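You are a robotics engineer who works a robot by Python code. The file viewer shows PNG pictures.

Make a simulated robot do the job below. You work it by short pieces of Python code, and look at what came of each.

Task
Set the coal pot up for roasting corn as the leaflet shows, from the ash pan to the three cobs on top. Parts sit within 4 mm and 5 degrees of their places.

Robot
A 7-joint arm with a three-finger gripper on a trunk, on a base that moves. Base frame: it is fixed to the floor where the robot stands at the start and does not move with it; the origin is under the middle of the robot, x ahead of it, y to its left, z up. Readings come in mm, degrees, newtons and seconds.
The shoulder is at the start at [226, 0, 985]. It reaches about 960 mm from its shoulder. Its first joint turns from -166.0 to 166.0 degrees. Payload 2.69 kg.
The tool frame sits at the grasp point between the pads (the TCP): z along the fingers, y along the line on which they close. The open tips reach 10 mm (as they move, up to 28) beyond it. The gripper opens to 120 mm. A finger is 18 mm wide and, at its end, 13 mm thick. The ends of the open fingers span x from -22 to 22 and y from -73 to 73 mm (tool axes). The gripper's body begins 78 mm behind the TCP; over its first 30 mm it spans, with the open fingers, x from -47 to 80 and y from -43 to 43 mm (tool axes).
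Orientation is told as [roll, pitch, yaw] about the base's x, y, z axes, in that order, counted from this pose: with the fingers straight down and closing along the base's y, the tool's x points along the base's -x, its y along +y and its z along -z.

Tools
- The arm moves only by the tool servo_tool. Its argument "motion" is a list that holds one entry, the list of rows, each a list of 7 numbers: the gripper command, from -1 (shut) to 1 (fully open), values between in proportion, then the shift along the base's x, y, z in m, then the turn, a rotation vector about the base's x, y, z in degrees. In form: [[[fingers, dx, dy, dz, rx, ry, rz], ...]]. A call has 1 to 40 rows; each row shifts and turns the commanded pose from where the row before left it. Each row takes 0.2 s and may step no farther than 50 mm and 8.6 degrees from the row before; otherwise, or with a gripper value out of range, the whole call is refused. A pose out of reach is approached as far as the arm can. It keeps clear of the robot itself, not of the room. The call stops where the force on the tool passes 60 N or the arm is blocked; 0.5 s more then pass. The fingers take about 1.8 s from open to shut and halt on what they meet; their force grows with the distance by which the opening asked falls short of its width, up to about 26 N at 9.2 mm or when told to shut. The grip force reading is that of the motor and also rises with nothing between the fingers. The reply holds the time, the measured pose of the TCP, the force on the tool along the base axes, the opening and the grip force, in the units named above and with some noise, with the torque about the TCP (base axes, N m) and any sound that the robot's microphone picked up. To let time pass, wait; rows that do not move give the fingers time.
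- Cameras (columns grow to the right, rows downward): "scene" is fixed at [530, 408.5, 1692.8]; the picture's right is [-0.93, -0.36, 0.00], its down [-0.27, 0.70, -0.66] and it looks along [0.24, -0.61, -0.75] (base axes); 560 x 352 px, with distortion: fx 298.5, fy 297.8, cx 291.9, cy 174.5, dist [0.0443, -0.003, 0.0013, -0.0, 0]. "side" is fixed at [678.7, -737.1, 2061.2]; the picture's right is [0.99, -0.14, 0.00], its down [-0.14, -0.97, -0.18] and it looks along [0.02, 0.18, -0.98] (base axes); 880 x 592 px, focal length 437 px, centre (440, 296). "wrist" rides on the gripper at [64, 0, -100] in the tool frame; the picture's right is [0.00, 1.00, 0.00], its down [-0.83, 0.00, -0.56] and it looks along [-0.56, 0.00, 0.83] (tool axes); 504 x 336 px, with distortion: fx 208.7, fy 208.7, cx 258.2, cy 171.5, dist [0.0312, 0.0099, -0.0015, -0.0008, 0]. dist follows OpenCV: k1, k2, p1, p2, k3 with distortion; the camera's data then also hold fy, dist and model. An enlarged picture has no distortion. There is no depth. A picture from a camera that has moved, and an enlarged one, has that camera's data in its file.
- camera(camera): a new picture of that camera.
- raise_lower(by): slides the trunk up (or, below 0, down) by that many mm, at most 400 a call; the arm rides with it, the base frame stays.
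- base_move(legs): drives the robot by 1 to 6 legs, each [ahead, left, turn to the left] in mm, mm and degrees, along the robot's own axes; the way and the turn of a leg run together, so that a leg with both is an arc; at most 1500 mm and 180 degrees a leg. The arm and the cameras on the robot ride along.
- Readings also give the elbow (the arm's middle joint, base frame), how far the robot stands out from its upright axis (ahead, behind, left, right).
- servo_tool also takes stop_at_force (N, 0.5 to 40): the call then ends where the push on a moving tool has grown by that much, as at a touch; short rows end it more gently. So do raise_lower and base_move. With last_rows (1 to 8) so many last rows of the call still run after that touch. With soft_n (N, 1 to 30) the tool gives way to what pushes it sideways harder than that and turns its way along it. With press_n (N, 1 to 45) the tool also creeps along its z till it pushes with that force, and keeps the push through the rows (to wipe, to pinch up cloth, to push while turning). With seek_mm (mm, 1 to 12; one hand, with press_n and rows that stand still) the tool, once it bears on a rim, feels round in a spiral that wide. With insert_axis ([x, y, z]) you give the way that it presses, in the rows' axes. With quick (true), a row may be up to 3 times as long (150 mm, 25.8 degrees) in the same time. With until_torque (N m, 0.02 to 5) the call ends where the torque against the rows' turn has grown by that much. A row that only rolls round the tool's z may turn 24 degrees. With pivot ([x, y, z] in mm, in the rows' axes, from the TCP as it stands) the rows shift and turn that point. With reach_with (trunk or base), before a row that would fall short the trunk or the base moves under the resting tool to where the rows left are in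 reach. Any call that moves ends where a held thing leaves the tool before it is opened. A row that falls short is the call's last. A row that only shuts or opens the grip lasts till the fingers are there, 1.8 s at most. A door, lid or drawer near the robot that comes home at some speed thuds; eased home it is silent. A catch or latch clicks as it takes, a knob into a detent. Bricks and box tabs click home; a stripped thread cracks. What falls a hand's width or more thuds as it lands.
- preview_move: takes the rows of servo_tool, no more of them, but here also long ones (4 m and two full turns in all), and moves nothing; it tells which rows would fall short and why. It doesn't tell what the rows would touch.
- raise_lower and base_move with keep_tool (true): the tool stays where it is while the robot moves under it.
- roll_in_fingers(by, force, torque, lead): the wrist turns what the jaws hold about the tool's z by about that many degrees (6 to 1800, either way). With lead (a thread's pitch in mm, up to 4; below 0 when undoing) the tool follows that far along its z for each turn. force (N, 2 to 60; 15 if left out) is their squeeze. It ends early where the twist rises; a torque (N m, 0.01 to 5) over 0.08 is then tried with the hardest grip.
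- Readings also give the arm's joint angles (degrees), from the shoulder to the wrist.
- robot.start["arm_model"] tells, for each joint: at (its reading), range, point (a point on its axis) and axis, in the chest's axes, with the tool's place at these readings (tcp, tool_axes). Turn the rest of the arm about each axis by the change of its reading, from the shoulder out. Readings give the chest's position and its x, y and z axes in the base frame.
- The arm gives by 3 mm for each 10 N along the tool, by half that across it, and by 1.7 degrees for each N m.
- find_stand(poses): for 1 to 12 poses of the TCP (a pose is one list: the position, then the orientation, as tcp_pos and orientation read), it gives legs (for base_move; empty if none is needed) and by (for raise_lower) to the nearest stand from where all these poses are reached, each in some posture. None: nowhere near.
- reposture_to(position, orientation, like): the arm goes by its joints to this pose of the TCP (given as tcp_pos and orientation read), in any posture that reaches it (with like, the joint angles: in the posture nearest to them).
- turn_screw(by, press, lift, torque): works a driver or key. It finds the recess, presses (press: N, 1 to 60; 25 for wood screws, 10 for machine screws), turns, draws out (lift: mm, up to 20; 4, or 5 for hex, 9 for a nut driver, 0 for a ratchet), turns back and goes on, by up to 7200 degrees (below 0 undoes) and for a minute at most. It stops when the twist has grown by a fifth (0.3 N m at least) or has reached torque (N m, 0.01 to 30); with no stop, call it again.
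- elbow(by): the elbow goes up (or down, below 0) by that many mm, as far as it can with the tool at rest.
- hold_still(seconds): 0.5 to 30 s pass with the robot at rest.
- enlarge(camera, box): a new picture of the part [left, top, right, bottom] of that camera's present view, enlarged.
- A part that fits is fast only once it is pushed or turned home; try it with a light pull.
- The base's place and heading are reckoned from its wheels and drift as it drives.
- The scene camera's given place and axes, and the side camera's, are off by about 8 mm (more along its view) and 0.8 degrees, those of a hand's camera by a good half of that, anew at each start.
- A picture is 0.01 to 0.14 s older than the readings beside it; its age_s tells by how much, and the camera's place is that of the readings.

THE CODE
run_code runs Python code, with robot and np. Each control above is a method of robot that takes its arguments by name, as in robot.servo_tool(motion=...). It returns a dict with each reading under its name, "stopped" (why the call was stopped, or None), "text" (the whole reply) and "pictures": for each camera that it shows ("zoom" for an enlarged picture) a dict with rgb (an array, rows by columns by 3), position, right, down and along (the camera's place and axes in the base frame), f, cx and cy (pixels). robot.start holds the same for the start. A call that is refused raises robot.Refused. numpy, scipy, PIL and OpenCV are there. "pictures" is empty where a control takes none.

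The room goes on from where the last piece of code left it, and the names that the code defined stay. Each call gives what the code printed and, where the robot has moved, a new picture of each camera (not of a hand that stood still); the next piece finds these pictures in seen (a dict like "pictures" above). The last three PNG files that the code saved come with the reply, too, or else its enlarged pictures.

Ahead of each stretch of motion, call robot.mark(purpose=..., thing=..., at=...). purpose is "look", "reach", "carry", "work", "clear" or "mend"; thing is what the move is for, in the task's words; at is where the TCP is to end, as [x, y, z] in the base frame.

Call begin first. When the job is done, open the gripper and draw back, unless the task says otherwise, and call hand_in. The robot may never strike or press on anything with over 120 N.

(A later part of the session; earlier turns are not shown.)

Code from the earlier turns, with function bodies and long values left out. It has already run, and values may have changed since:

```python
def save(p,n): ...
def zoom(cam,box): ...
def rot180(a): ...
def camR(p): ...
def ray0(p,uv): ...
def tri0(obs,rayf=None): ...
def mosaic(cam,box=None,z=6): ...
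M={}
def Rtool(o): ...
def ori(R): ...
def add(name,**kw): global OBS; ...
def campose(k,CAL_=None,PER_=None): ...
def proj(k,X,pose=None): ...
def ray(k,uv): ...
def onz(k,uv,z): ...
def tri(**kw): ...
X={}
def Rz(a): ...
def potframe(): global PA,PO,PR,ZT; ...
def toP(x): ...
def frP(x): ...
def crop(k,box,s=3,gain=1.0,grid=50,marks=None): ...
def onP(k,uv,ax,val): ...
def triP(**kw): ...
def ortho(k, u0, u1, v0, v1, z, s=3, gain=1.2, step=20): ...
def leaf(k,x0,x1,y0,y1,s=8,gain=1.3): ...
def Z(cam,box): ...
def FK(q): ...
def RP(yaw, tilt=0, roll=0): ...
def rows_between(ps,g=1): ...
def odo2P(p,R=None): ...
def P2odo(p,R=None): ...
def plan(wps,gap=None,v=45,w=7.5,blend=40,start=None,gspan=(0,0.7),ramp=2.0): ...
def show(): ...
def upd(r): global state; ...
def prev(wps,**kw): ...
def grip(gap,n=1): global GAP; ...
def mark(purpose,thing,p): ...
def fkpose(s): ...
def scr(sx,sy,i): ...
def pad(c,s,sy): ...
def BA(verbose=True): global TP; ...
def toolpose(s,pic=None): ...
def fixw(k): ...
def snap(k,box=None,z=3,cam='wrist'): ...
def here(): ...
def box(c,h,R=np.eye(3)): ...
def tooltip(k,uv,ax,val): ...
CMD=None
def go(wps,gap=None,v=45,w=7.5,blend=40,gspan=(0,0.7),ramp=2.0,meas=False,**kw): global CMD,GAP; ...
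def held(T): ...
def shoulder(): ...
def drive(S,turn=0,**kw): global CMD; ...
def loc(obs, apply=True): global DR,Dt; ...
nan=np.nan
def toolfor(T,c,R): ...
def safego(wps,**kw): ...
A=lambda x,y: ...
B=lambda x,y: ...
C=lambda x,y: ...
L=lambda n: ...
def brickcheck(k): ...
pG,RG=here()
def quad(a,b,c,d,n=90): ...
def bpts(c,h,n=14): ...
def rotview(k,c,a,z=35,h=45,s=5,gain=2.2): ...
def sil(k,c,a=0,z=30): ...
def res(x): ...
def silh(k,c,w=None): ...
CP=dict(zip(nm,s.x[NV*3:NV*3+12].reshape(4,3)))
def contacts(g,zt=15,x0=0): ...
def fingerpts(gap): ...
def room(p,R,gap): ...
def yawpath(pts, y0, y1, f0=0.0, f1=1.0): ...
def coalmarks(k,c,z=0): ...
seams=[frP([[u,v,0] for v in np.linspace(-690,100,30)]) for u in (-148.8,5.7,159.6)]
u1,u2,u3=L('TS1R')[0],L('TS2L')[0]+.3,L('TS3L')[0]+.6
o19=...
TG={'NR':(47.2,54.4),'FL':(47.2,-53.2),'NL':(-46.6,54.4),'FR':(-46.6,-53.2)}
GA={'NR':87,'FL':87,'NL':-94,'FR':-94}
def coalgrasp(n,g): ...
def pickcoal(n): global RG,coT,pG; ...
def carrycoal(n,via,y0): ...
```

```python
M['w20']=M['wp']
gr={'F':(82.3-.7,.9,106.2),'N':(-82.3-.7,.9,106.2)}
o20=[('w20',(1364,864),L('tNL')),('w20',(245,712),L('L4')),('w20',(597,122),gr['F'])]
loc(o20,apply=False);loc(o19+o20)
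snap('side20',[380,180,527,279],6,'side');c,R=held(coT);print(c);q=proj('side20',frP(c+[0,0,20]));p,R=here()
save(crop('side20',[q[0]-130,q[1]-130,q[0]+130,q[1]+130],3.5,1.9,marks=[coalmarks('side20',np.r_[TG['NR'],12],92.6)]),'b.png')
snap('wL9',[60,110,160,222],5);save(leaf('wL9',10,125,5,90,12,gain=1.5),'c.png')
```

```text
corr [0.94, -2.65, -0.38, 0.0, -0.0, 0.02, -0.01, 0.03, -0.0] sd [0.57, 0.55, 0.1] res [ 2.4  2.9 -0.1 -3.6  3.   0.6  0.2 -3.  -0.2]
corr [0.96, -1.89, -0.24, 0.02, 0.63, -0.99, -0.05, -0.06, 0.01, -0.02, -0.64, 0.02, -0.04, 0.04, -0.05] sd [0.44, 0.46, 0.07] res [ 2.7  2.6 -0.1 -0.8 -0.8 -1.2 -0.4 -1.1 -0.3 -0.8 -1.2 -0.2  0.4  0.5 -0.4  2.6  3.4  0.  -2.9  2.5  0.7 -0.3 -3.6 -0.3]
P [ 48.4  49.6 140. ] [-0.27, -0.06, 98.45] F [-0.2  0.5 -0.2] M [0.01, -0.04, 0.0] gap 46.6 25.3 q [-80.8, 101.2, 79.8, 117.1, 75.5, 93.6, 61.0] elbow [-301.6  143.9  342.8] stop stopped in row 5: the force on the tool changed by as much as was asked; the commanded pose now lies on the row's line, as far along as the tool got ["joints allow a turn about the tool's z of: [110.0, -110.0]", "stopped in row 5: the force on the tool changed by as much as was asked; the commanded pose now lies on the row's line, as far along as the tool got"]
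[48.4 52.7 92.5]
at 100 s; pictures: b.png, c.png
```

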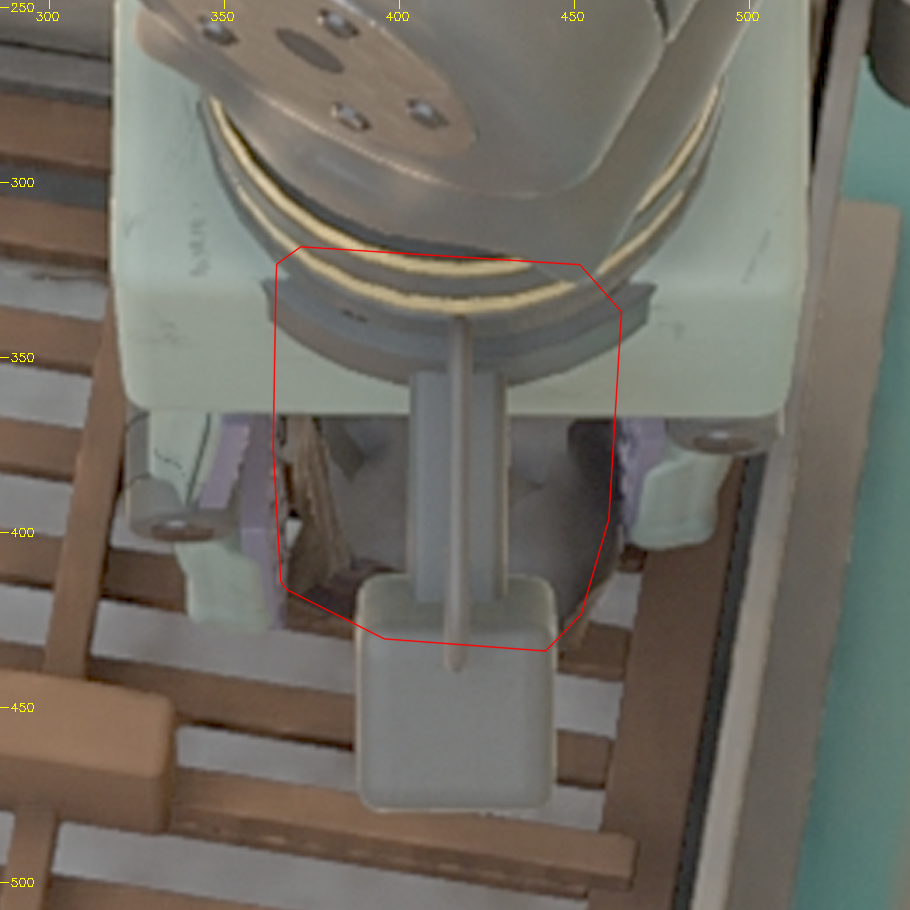

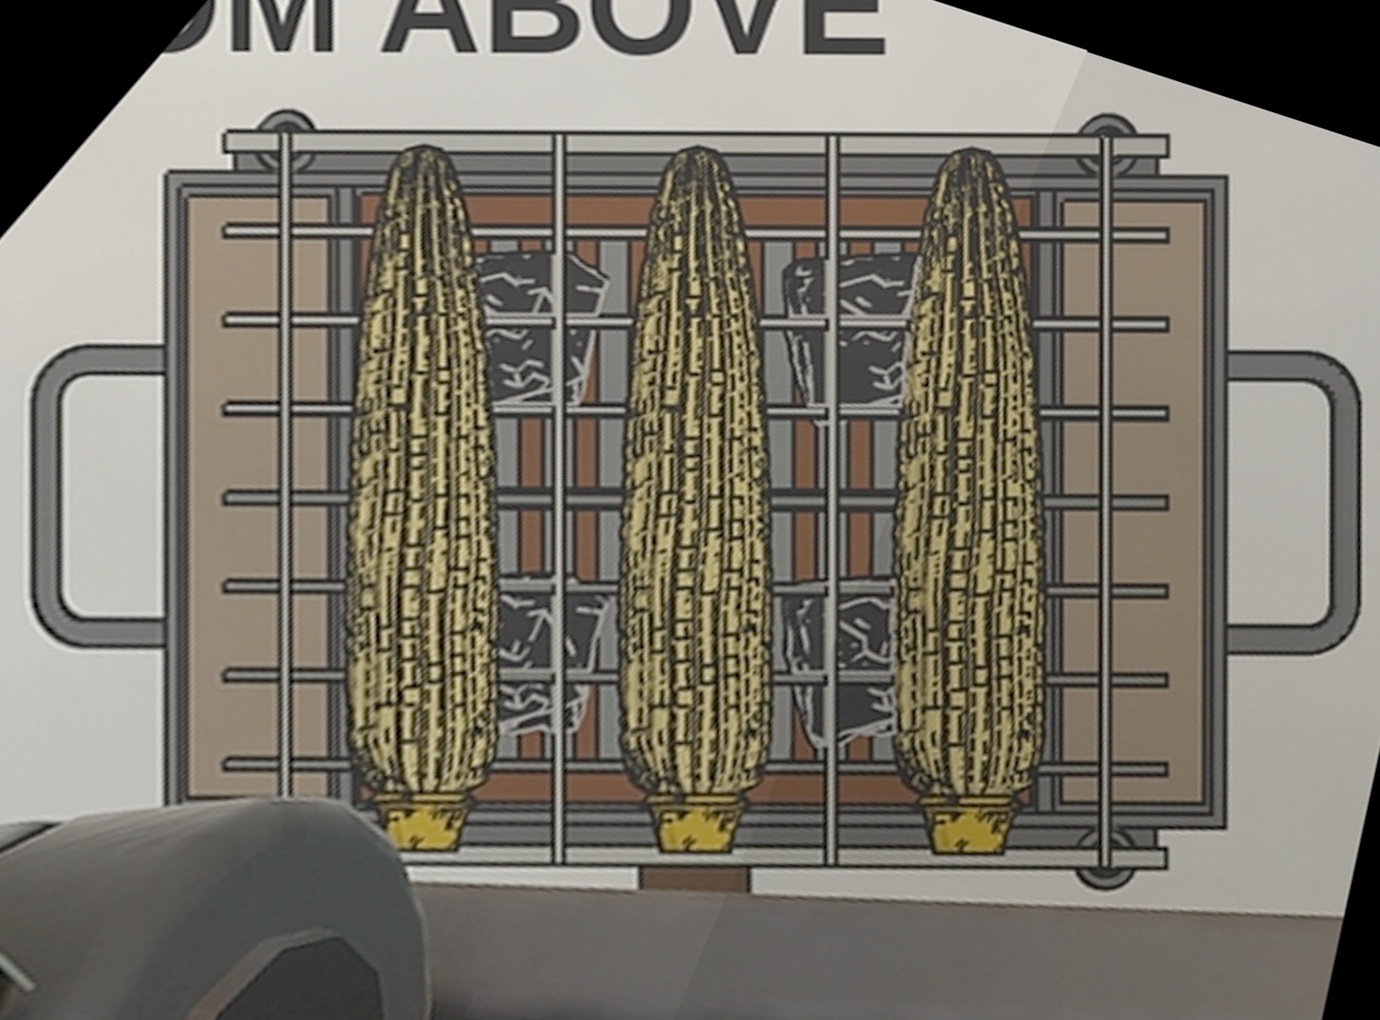

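```python
TG={'NR':(48.5,53.6),'FL':(48.5,-53.6),'NL':(-45.9,53.6),'FR':(-45.9,-53.6)}
def nextcoal(n,via,y0,yy=None):
    p,R=here();mark('clear','coal',(p[0],p[1],215));grip(54)
    G,y=coalgrasp(n,GA[n]);y=y if yy is None else yy;mark('reach','coal',G)
    safego(yawpath([(p[0],p[1],222),via,G+[0,0,100],G+[0,0,50]],y0,y,1,3),gap=66,gspan=(.3,.7),v=[28,45,45,25],w=8.4,blend=[22,60,25])
    k='w'+n;snap(k);save(crop(k,[0,0,1470,987],1,1.3,grid=100,marks=seams+[coalmarks(k,CP[n])]+[X[m] for m in X if m[0] in 'tpbT' or m in('L1','L2','L3','LTR')]),'a.png')
    potview()
def potview():
    snap('sideP',[345,190,492,320],6,'side');q=proj('sideP',frP([0,0,120]))
    save(crop('sideP',[q[0]-230,q[1]-230,q[0]+230,q[1]+230],2.2,1.8,marks=[coalmarks('sideP',np.r_[TG[m],12],92.6) for m in TG]),'b.png')
nextcoal('FL',(190,-90,215),98.5)
```

```text
P [ 47.1  49.3 140.1] [-0.25, -0.08, 98.4] F [-5.1 -0.5  0.1] M [0.03, -0.12, -0.03] gap 52.6 0.0 q [-80.9, 101.2, 79.7, 117.3, 75.5, 93.6, 61.0] elbow [-300.1  141.6  342.8] stop None ['mean force: [-1.61, 0.08, 0.01]', "joints allow a turn about the tool's z of: [110.0, -110.0]"]
P [ 358.7 -194.3   97.8] [0.21, 0.08, -149.19] F [-0.3  0.3  0.4] M [-0.01, 0.01, 0.0] gap 67.1 0.1 q [-15.8, 104.2, 101.8, 64.1, 72.0, 85.7, -59.8] elbow [ 27.  -47.6 347.6] stop None ["joints allow a turn about the tool's z of: [230.0, -120.0]"]
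at 105 s; pictures: scene, wrist, side, a.png, b.png
```

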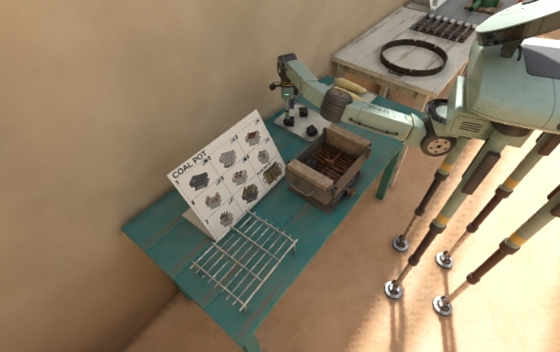

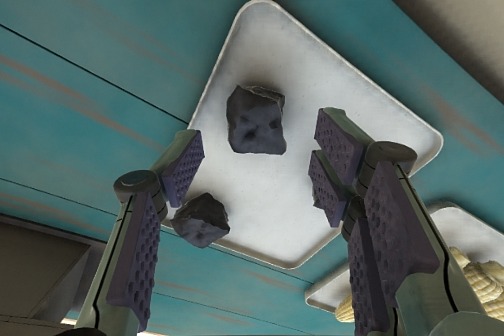

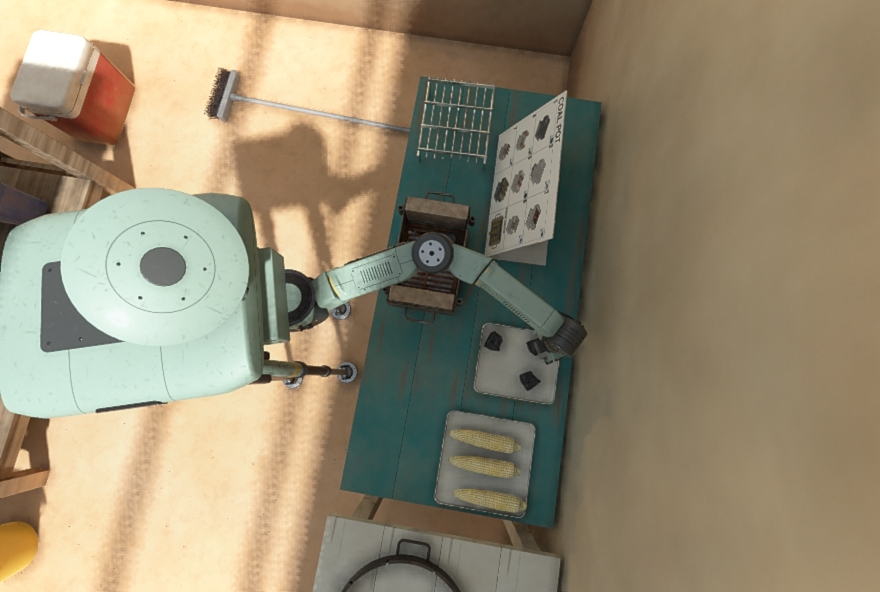

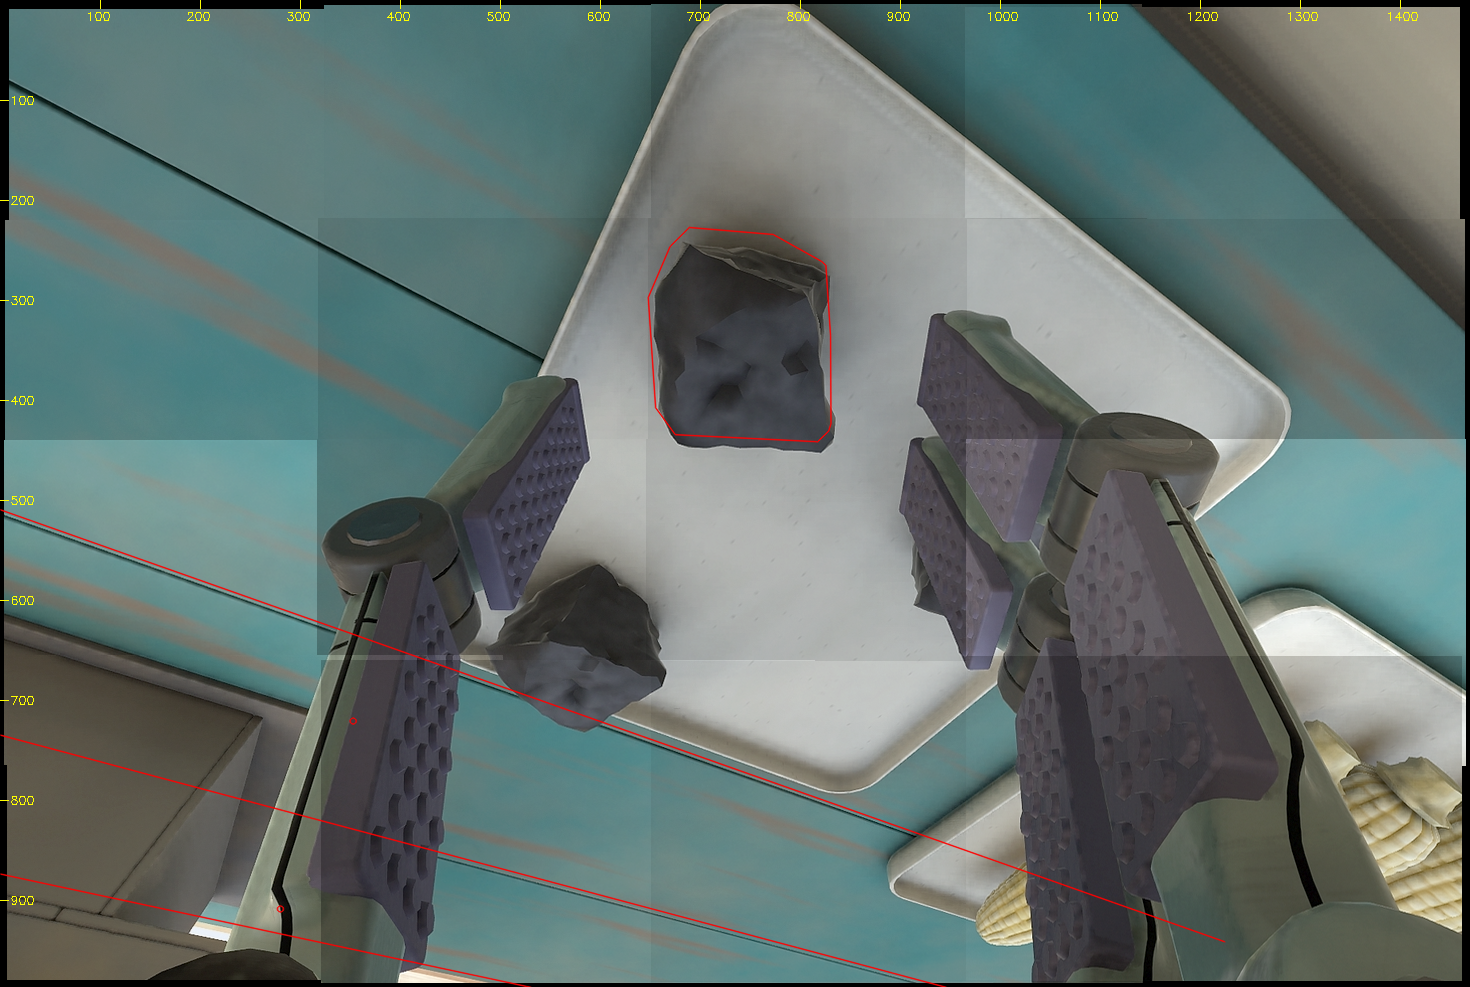

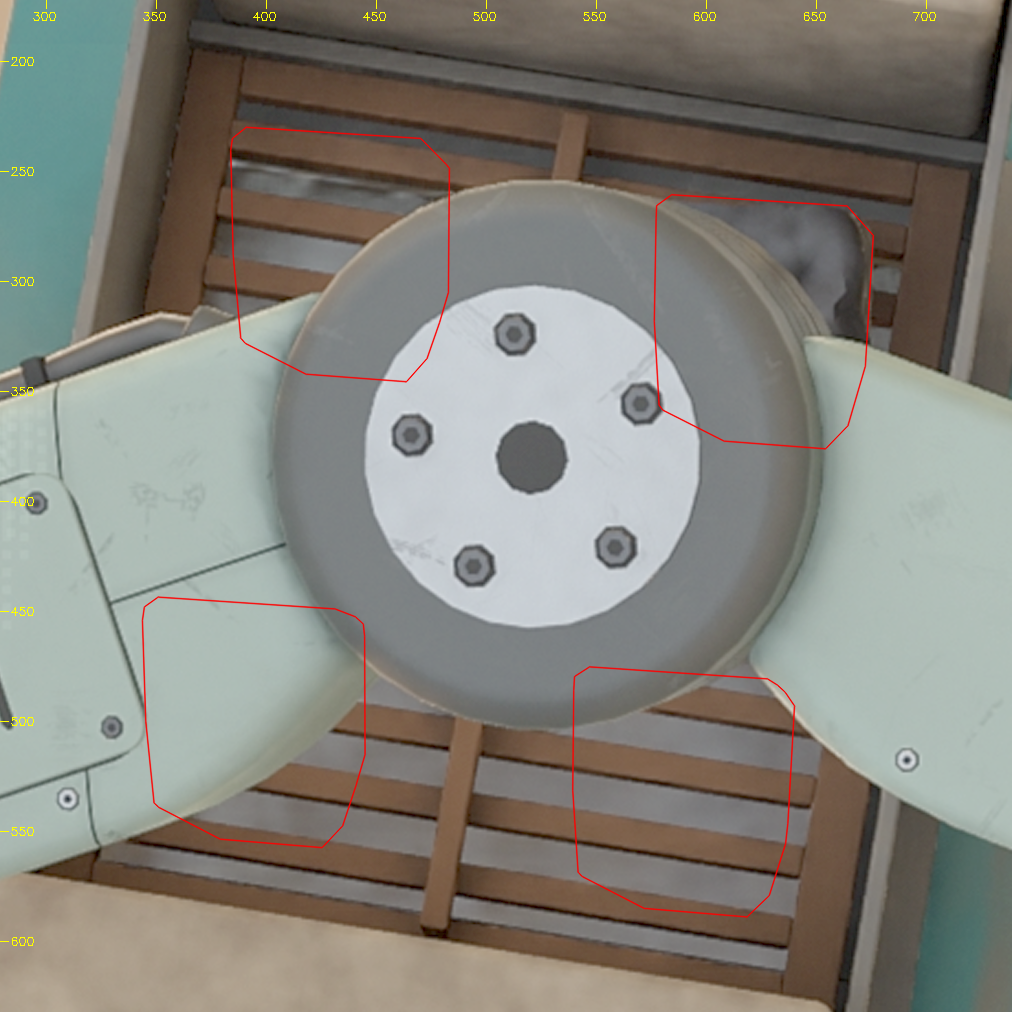

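```python
oFL=[('wFL',q,(u,nan,0)) for q,u in [((10,82),u3),((543,360),u3),((8,517),u2),((330,631),u2),((915,837),u2),((440,857),u1),((900,980),u1)]]
o20=[o20[0],o20[2]]
loc(o19+o20+oFL)
pickcoal('FL')
```

```text
corr [-0.07, -0.67, -0.09, 0.06, 0.69, -1.08, -0.03, -0.06, 0.03, -0.06, -0.69, -0.09, -0.06, 0.06, -0.12, -0.0, -0.0, -0.98, 0.08, -0.12, 0.04] sd [0.4, 0.62, 0.07] res [ 2.8  2.8  0.1 -1.1 -0.9 -1.2 -0.5 -1.2 -0.2 -0.9 -1.2 -0.2  0.8  0.4 -0.3  1.6  2.4  0.5 -1.  -1.9 -0.3 -1.2 -0.   0.2  0.8  1.   0.4  0.8]
P [ 358.6 -194.9   97.8] [0.21, 0.08, -149.29] F [-0.3  0.3  0.4] M [-0.01, 0.01, 0.0] gap 67.1 0.1 q [-15.8, 104.2, 101.8, 64.1, 72.0, 85.7, -59.8] elbow [ 27.1 -47.7 347.6] stop None ["joints allow a turn about the tool's z of: [230.0, -120.0]"]
P [ 359.3 -193.3   46.2] [0.19, 0.04, -149.39] F [ 0.1 -0.3 -0.3] M [0.01, -0.03, -0.03] gap 67.1 0.1 q [-15.9, 100.4, 104.1, 65.2, 74.4, 81.7, -60.4] elbow [ 31.7 -47.8 320.4] stop None ["joints allow a turn about the tool's z of: [230.0, -110.0]"]
P [ 359.3 -193.1   47. ] [0.23, 0.08, -149.4] F [ 0.3  0.2 -0.4] M [-0.0, 0.01, -0.03] gap 46.6 25.2 q [-16.0, 100.5, 104.0, 65.3, 74.4, 81.7, -60.4] elbow [ 28.8 -42.5 322.7] stop None ['mean force: [-0.18, -0.02, -0.04]', "joints allow a turn about the tool's z of: [230.0, -110.0]"]
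[-2.4 -0.6 47. ]
at 108 s; pictures: scene, wrist, side, a.png
```

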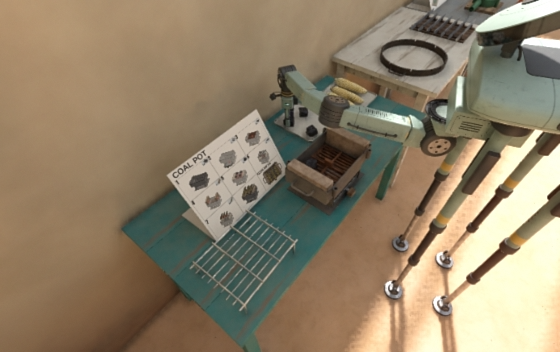

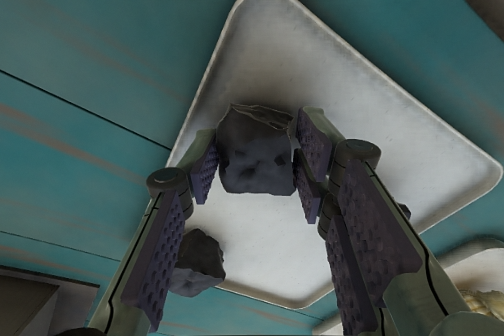

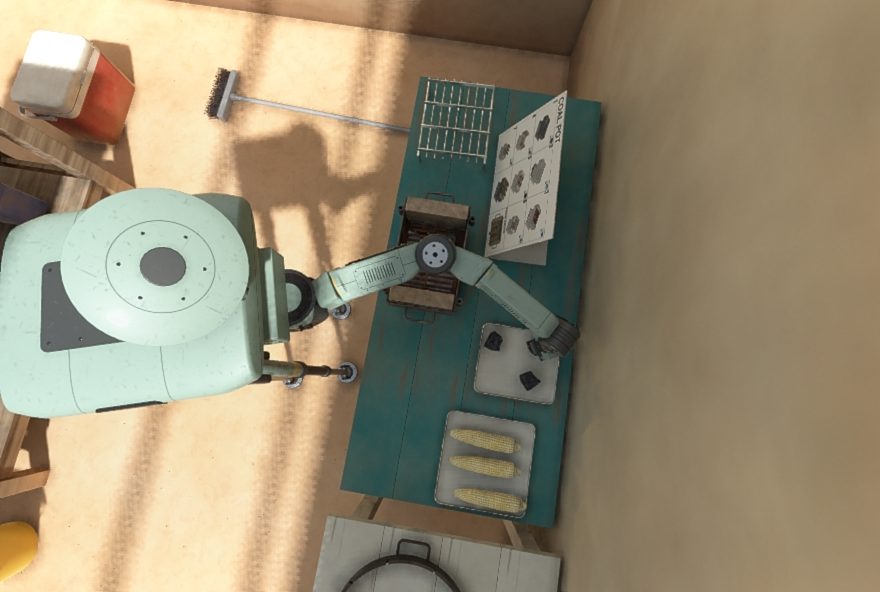

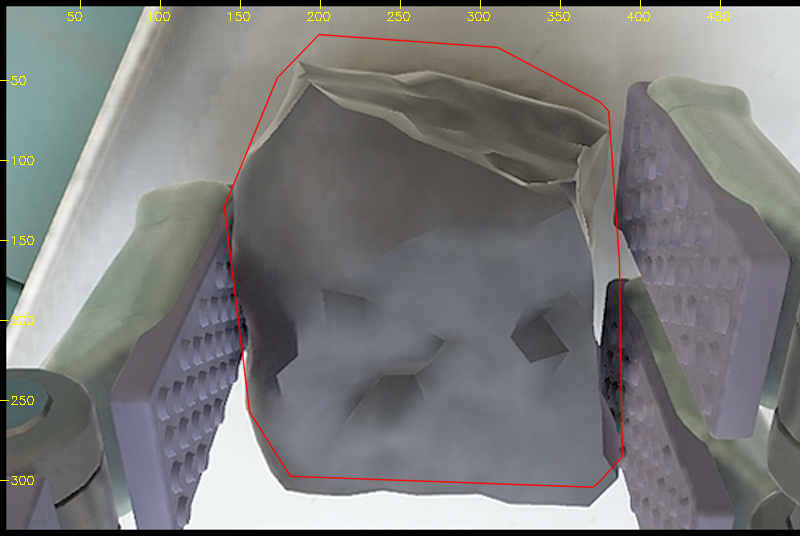

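```python
coT[0][0]-=1.7;coT[0][1]=-0.3
def carrycoal(n,via,y0,bias=1.8):
    tg=np.r_[TG[n],92.6];tg[0]-=np.sign(tg[0])*bias
    p,R=toolfor(coT,tg,Rz(12));y1=(12+GA[n])%360;y1+=(ori(R)[2]-y1+180)%360-180
    mark('carry','coal',p)
    safego(yawpath([pG+[0,0,60],via,(p[0]-np.sign(p[0])*3,p[1],226),p+[0,0,9]],y0,y1,1,3),v=[30,45,42,24],w=8.4,blend=[30,60,26])
    c,_=held(coT);e=(tg-c)[:2];q=odo2P(CMD[0]);print('hover',c)
    go([(np.r_[q[:2]+.4*e,p[2]-3.5],RP(y1))],v=4,ramp=1,stop_at_force=3.5);print('down',held(coT)[0])
    snap('wp');c,R=held(coT);save(crop('wp',[0,0,1470,987],.8,1.6,grid=100,marks=[coalmarks('wp',np.r_[TG[n],12],92.6)]+box(np.array([-.8,.9,113.7]),np.array([18,6,17.4]))+[X[m] for m in X if m[0] in 'tp']),'a.png')
carrycoal('FL',(205,-100,222),211)
```

```text
P [ 48.5 -58.1 147.4] [0.04, 0.0, 98.61] F [-0.3  0.1 -0.5] M [0.01, -0.06, -0.01] gap 46.6 25.2 q [-72.9, 101.6, 75.9, 126.8, 72.2, 94.1, 42.6] elbow [-251.5  142.2  347.3] stop None ["joints allow a turn about the tool's z of: [130.0, -100.0]"]
hover [ 48.2 -54.  100.4]
P [ 48.5 -57.5 138.2] [0.01, -0.01, 98.62] F [-0.7  0.3  0.4] M [0.03, 0.01, -0.02] gap 46.6 25.6 q [-73.0, 101.1, 77.0, 127.3, 73.3, 93.4, 42.5] elbow [-250.5  141.7  343.7] stop stopped in row 5: the force on the tool changed by as much as was asked; the commanded pose now lies on the row's line, as far along as the tool got ["joints allow a turn about the tool's z of: [130.0, -110.0]", "stopped in row 5: the force on the tool changed by as much as was asked; the commanded pose now lies on the row's line, as far along as the tool got"]
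down [ 48.2 -53.4  91.2]
at 114 s; pictures: scene, wrist, side, a.png
```

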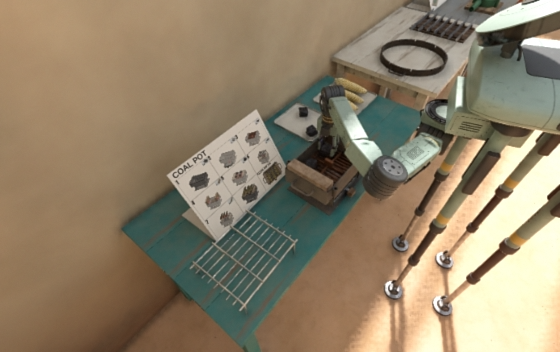

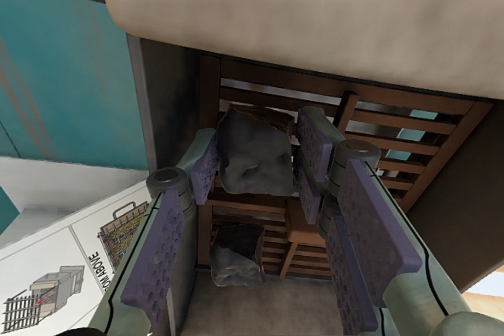

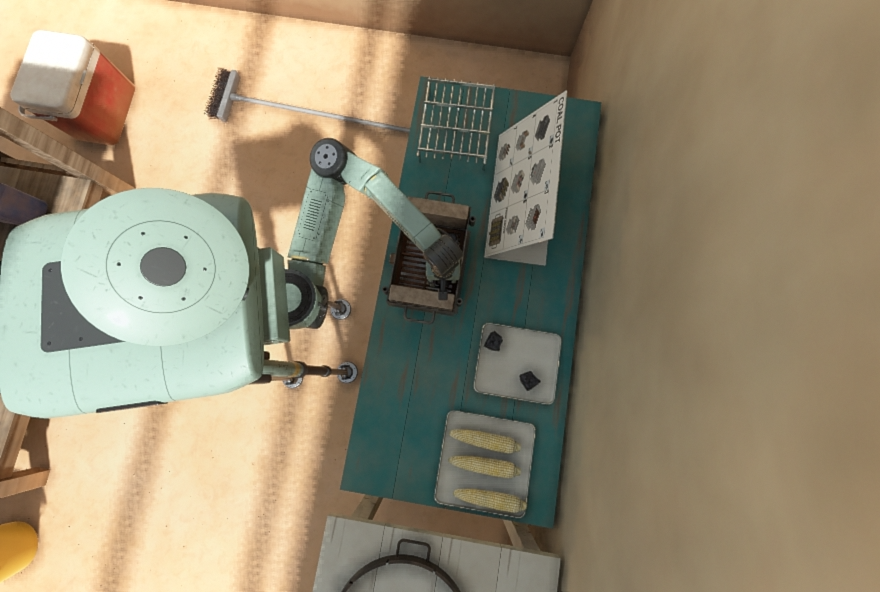

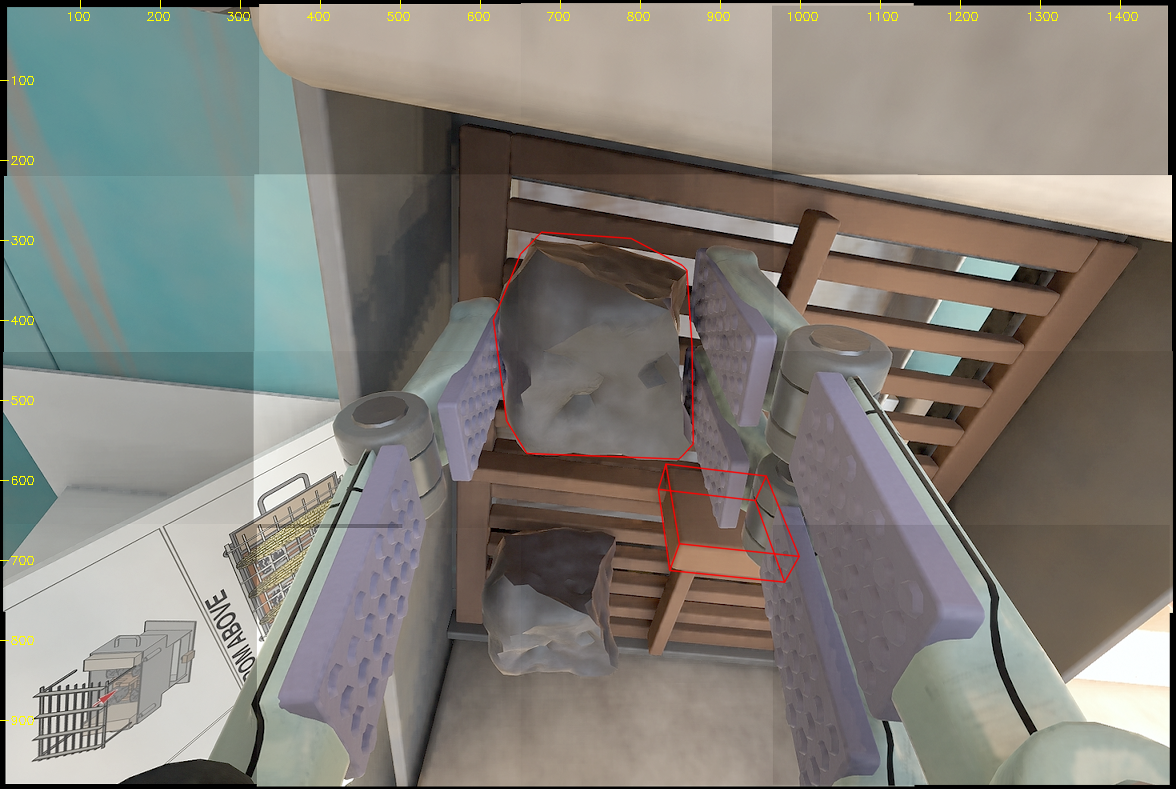

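```python
def nextcoal(n,via,y0,yy=None):
    p,R=here();mark('clear','coal',(p[0],p[1],215));grip(51.5)
    G,y=coalgrasp(n,GA[n]);y=y if yy is None else yy;mark('reach','coal',G)
    safego(yawpath([(p[0]-np.sign(p[0])*1.5,p[1],222),via,G+[0,0,100],G+[0,0,0]],y0,y,1,3),gap=66,gspan=(.25,.6),v=[28,45,45,24],w=8.4,blend=[22,60,35])
    k='w'+n;snap(k,[168,90,336,202],3);save(crop(k,[0,0,500,335],1.6,1.6,marks=[coalmarks(k,CP[n])]),'b.png')
nextcoal('NL',(175,-130,205),98.6)
pickcoal('NL')
```

```text
P [ 46.8 -57.7 138.8] [0.01, 0.03, 98.57] F [-2.8  0.4  0.3] M [-0.02, -0.03, 0.01] gap 50.6 0.1 q [-73.0, 101.0, 77.0, 127.4, 73.3, 93.4, 42.5] elbow [-251.9  141.4  340.7] stop None ['mean force: [-1.29, 0.21, -0.06]', "joints allow a turn about the tool's z of: [130.0, -110.0]"]
P [ 228.7 -201.8   46.7] [0.33, -0.01, 72.37] F [-0.9  0.  -1. ] M [-0.01, -0.03, 0.02] gap 66.0 0.0 q [-33.9, 96.1, 92.7, 100.2, 84.3, 86.6, 58.8] elbow [-33.3  48.8 303.2] stop None ["joints allow a turn about the tool's z of: [110.0, -240.0]"]
P [ 229.  -201.8   46.7] [0.29, 0.01, 72.37] F [-0.2 -0.6  0. ] M [0.02, 0.04, 0.02] gap 46.3 25.7 q [-33.9, 96.1, 92.7, 100.2, 84.3, 86.5, 58.8] elbow [-33.3  48.8 303.2] stop None ['mean force: [0.04, -0.12, 0.01]', "joints allow a turn about the tool's z of: [110.0, -240.0]"]
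[ 0.2  0.1 46.8]
at 119 s; pictures: scene, wrist, side, b.png, a.png
```

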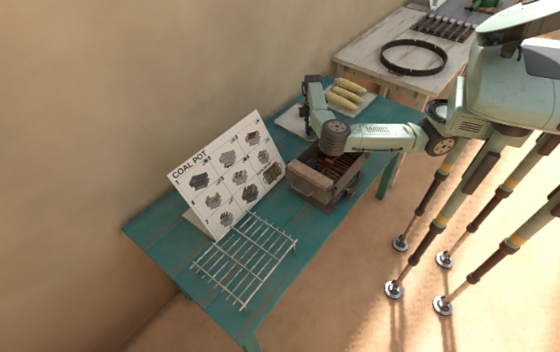

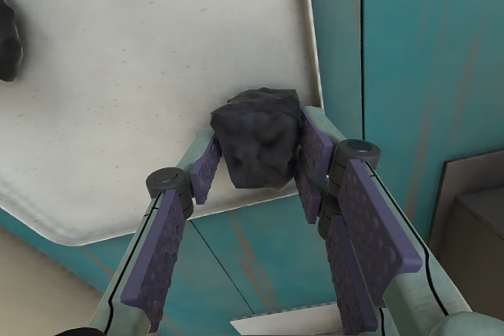

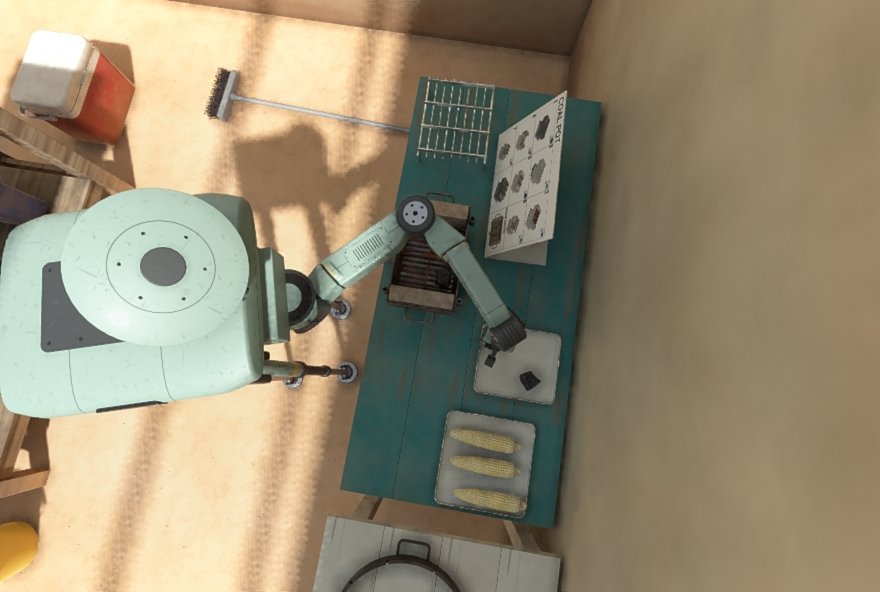

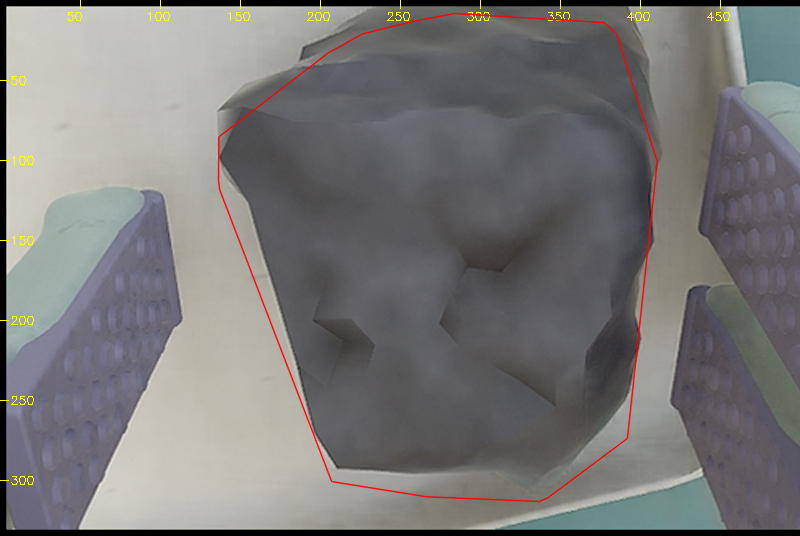

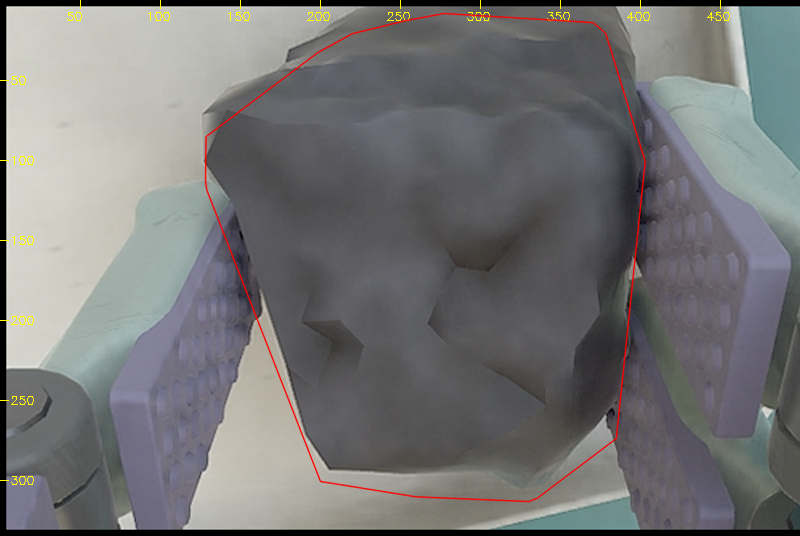

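```python
coT[0][0]+=2.3
carrycoal('NL',(150,-110,228),72.4,bias=1.5)
```

```text
P [-42.4  49.7 148.5] [0.22, 0.03, -82.54] F [-0.3  0.1  0.2] M [0.04, 0.01, -0.03] gap 46.3 25.2 q [-98.3, 109.0, 78.2, 128.9, 68.1, 86.7, -112.3] elbow [-398.5  108.4  388.9] stop None ["joints allow a turn about the tool's z of: [290.0, -20.0]"]
hover [-42.4  52.2 101.7]
P [-43.1  50.6 139.4] [0.2, 0.1, -82.56] F [ 1.2 -0.6 -0.6] M [0.02, -0.0, 0.0] gap 46.3 26.0 q [-98.2, 107.9, 79.2, 129.3, 69.6, 86.6, -112.5] elbow [-398.8  111.2  383.6] stop stopped in row 5: the force on the tool changed by as much as was asked; the commanded pose now lies on the row's line, as far along as the tool got ["joints allow a turn about the tool's z of: [290.0, -30.0]", "stopped in row 5: the force on the tool changed by as much as was asked; the commanded pose now lies on the row's line, as far along as the tool got"]
down [-43.1  53.1  92.6]
at 128 s; pictures: scene, wrist, side, a.png
```

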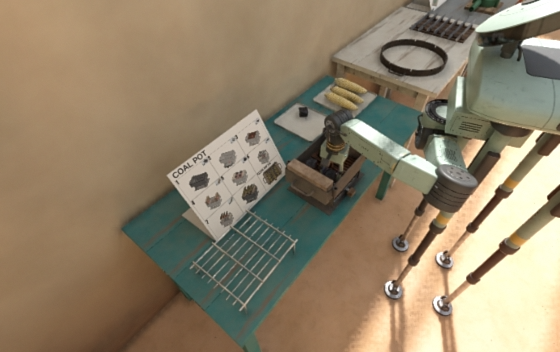

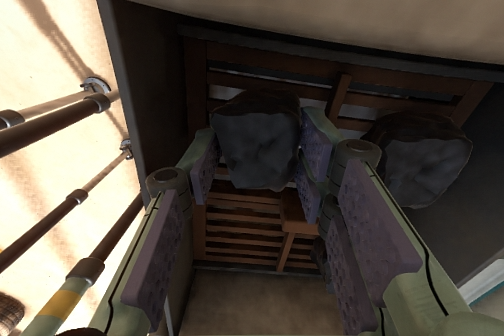

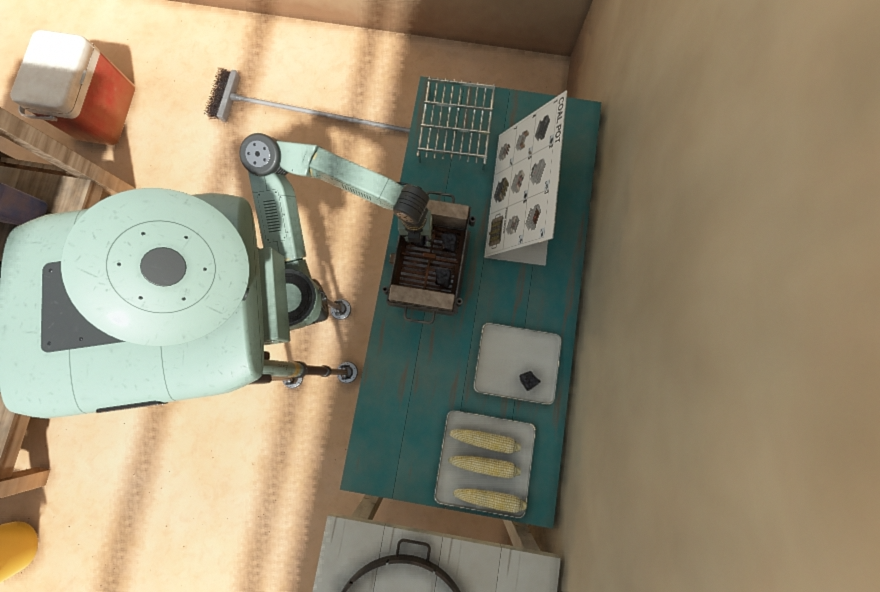

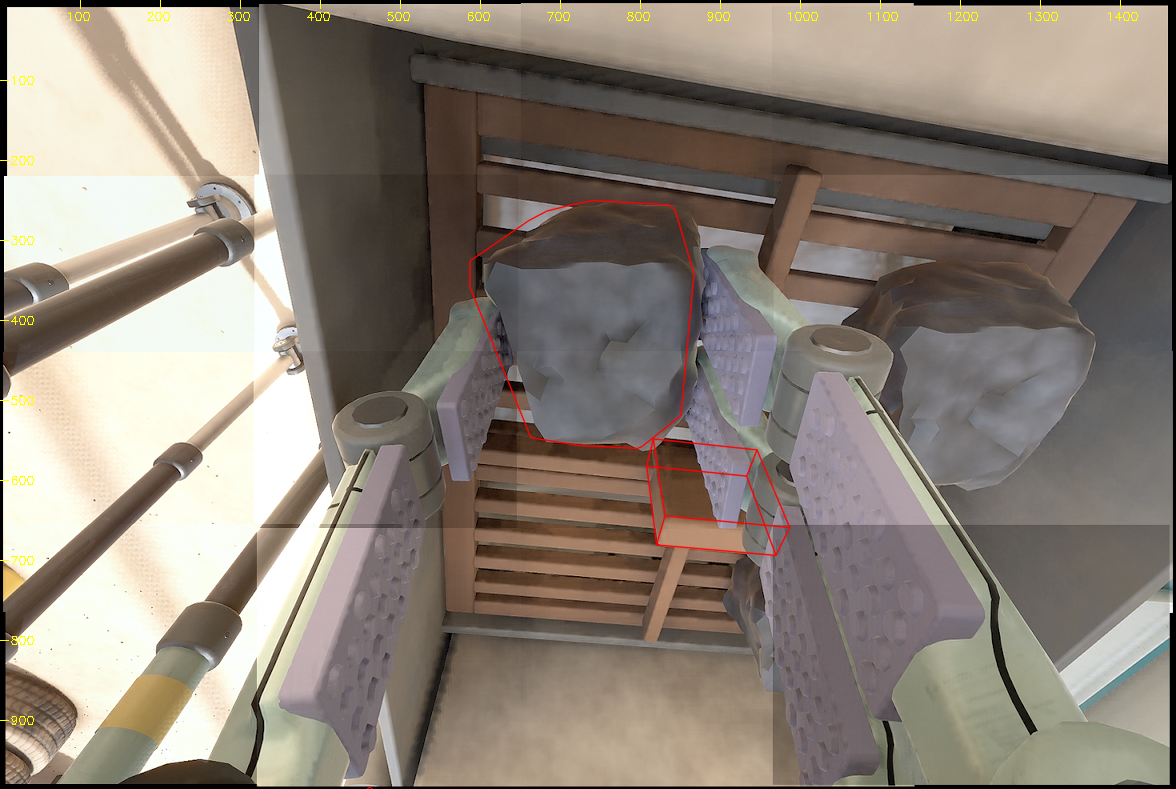

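```python
p,R=here();go([(p+[-1.7,.3,.3],R)],v=3,ramp=.5);print(held(coT)[0])
if abs(held(coT)[0][0]+45.9)<2.2:
    CP['FR'][:2]+=[-1.7,-2]
    nextcoal('FR',(170,-140,218),277.5)
    pickcoal('FR')
```

```text
P [-44.9  50.8 138.8] [0.19, 0.08, -82.57] F [-0.  -0.5 -0.3] M [0.0, 0.0, -0.01] gap 46.3 25.8 q [-98.5, 107.9, 79.1, 129.5, 69.5, 86.6, -112.4] elbow [-403.4  112.9  385.7] stop None ["joints allow a turn about the tool's z of: [290.0, -30.0]"]
[-45.   53.3  92.1]
P [-43.6  51.9 139.7] [0.2, 0.1, -82.56] F [ 0.1 -0.6  0.2] M [0.0, -0.01, -0.01] gap 51.6 0.0 q [-98.6, 107.9, 79.0, 129.4, 69.4, 86.7, -112.3] elbow [-400.6  109.4  382.7] stop None ['mean force: [0.52, -0.02, -0.21]', "joints allow a turn about the tool's z of: [290.0, -30.0]"]
P [ 344.  -297.8   47.3] [-0.06, -0.15, 132.32] F [ 0.3 -0.2  0.4] M [-0.05, 0.05, -0.01] gap 64.4 0.0 q [-8.9, 93.0, 91.5, 68.2, 86.8, 89.9, 5.6] elbow [ 51.5 -80.7 283. ] stop None ["joints allow a turn about the tool's z of: [160.0, -180.0]"]
P [ 344.1 -297.2   47.1] [-0.06, -0.15, 132.37] F [ 0.4  0.4 -0.9] M [-0.01, 0.01, 0.0] gap 46.6 25.6 q [-9.0, 93.0, 91.5, 68.2, 86.8, 89.9, 5.6] elbow [ 53.5 -83.9 282.9] stop None ['mean force: [-0.06, -0.03, -0.24]', "joints allow a turn about the tool's z of: [160.0, -180.0]"]
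[ 1.3  0.4 47.1]
at 136 s; pictures: scene, wrist, side, b.png, a.png
```

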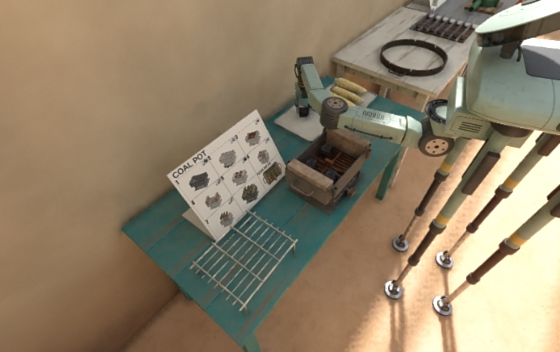

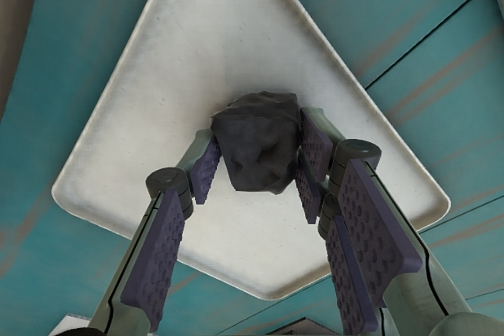

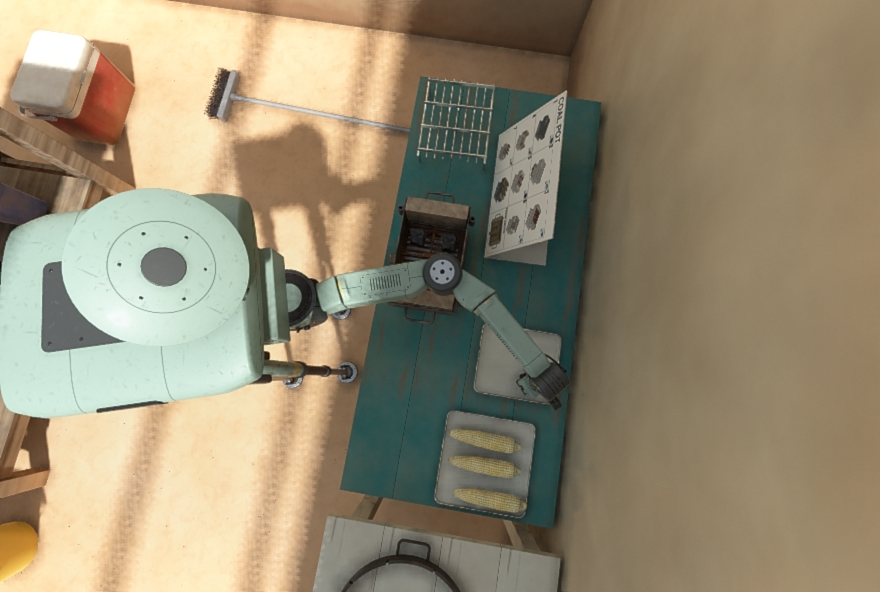

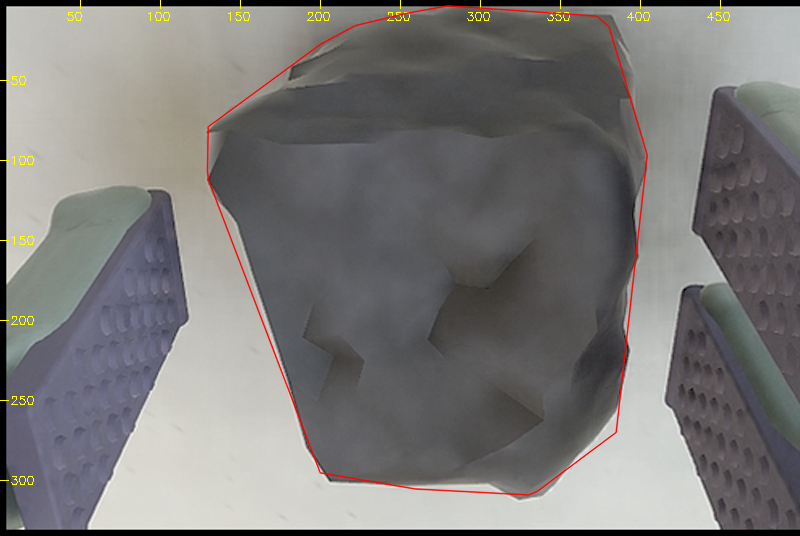

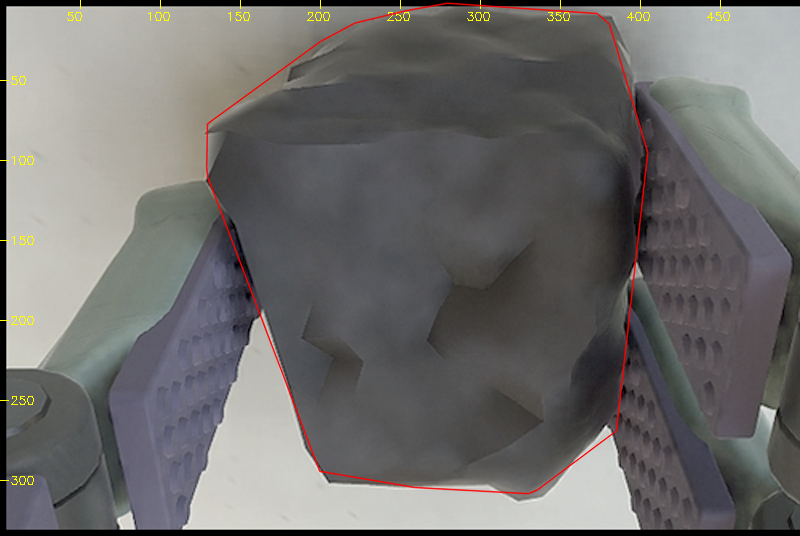

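```python
coT[0][0]-=0.6
carrycoal('FR',(170,-150,228),132.4,bias=0.0)
```

```text
P [-46.2 -54.7 149.4] [-0.06, -0.04, -81.95] F [ 0.3  0.7 -0.7] M [0.01, -0.02, -0.02] gap 46.6 25.9 q [-91.7, 108.4, 72.0, 140.5, 64.6, 86.7, -131.9] elbow [-365.1  121.9  389.6] stop None ["joints allow a turn about the tool's z of: [310.0, -20.0]"]
hover [-46.  -53.9 102.3]
P [-46.9 -53.5 139.6] [-0.08, 0.06, -81.98] F [-0.5  0.5  0.2] M [0.02, -0.02, 0.03] gap 46.6 25.7 q [-91.8, 108.1, 73.5, 141.3, 66.1, 85.9, -132.1] elbow [-366.3  122.5  386.6] stop stopped in row 5: the force on the tool changed by as much as was asked; the commanded pose now lies on the row's line, as far along as the tool got ["joints allow a turn about the tool's z of: [310.0, -20.0]", "stopped in row 5: the force on the tool changed by as much as was asked; the commanded pose now lies on the row's line, as far along as the tool got"]
down [-46.7 -52.6  92.5]
at 143 s; pictures: scene, wrist, side, a.png
```

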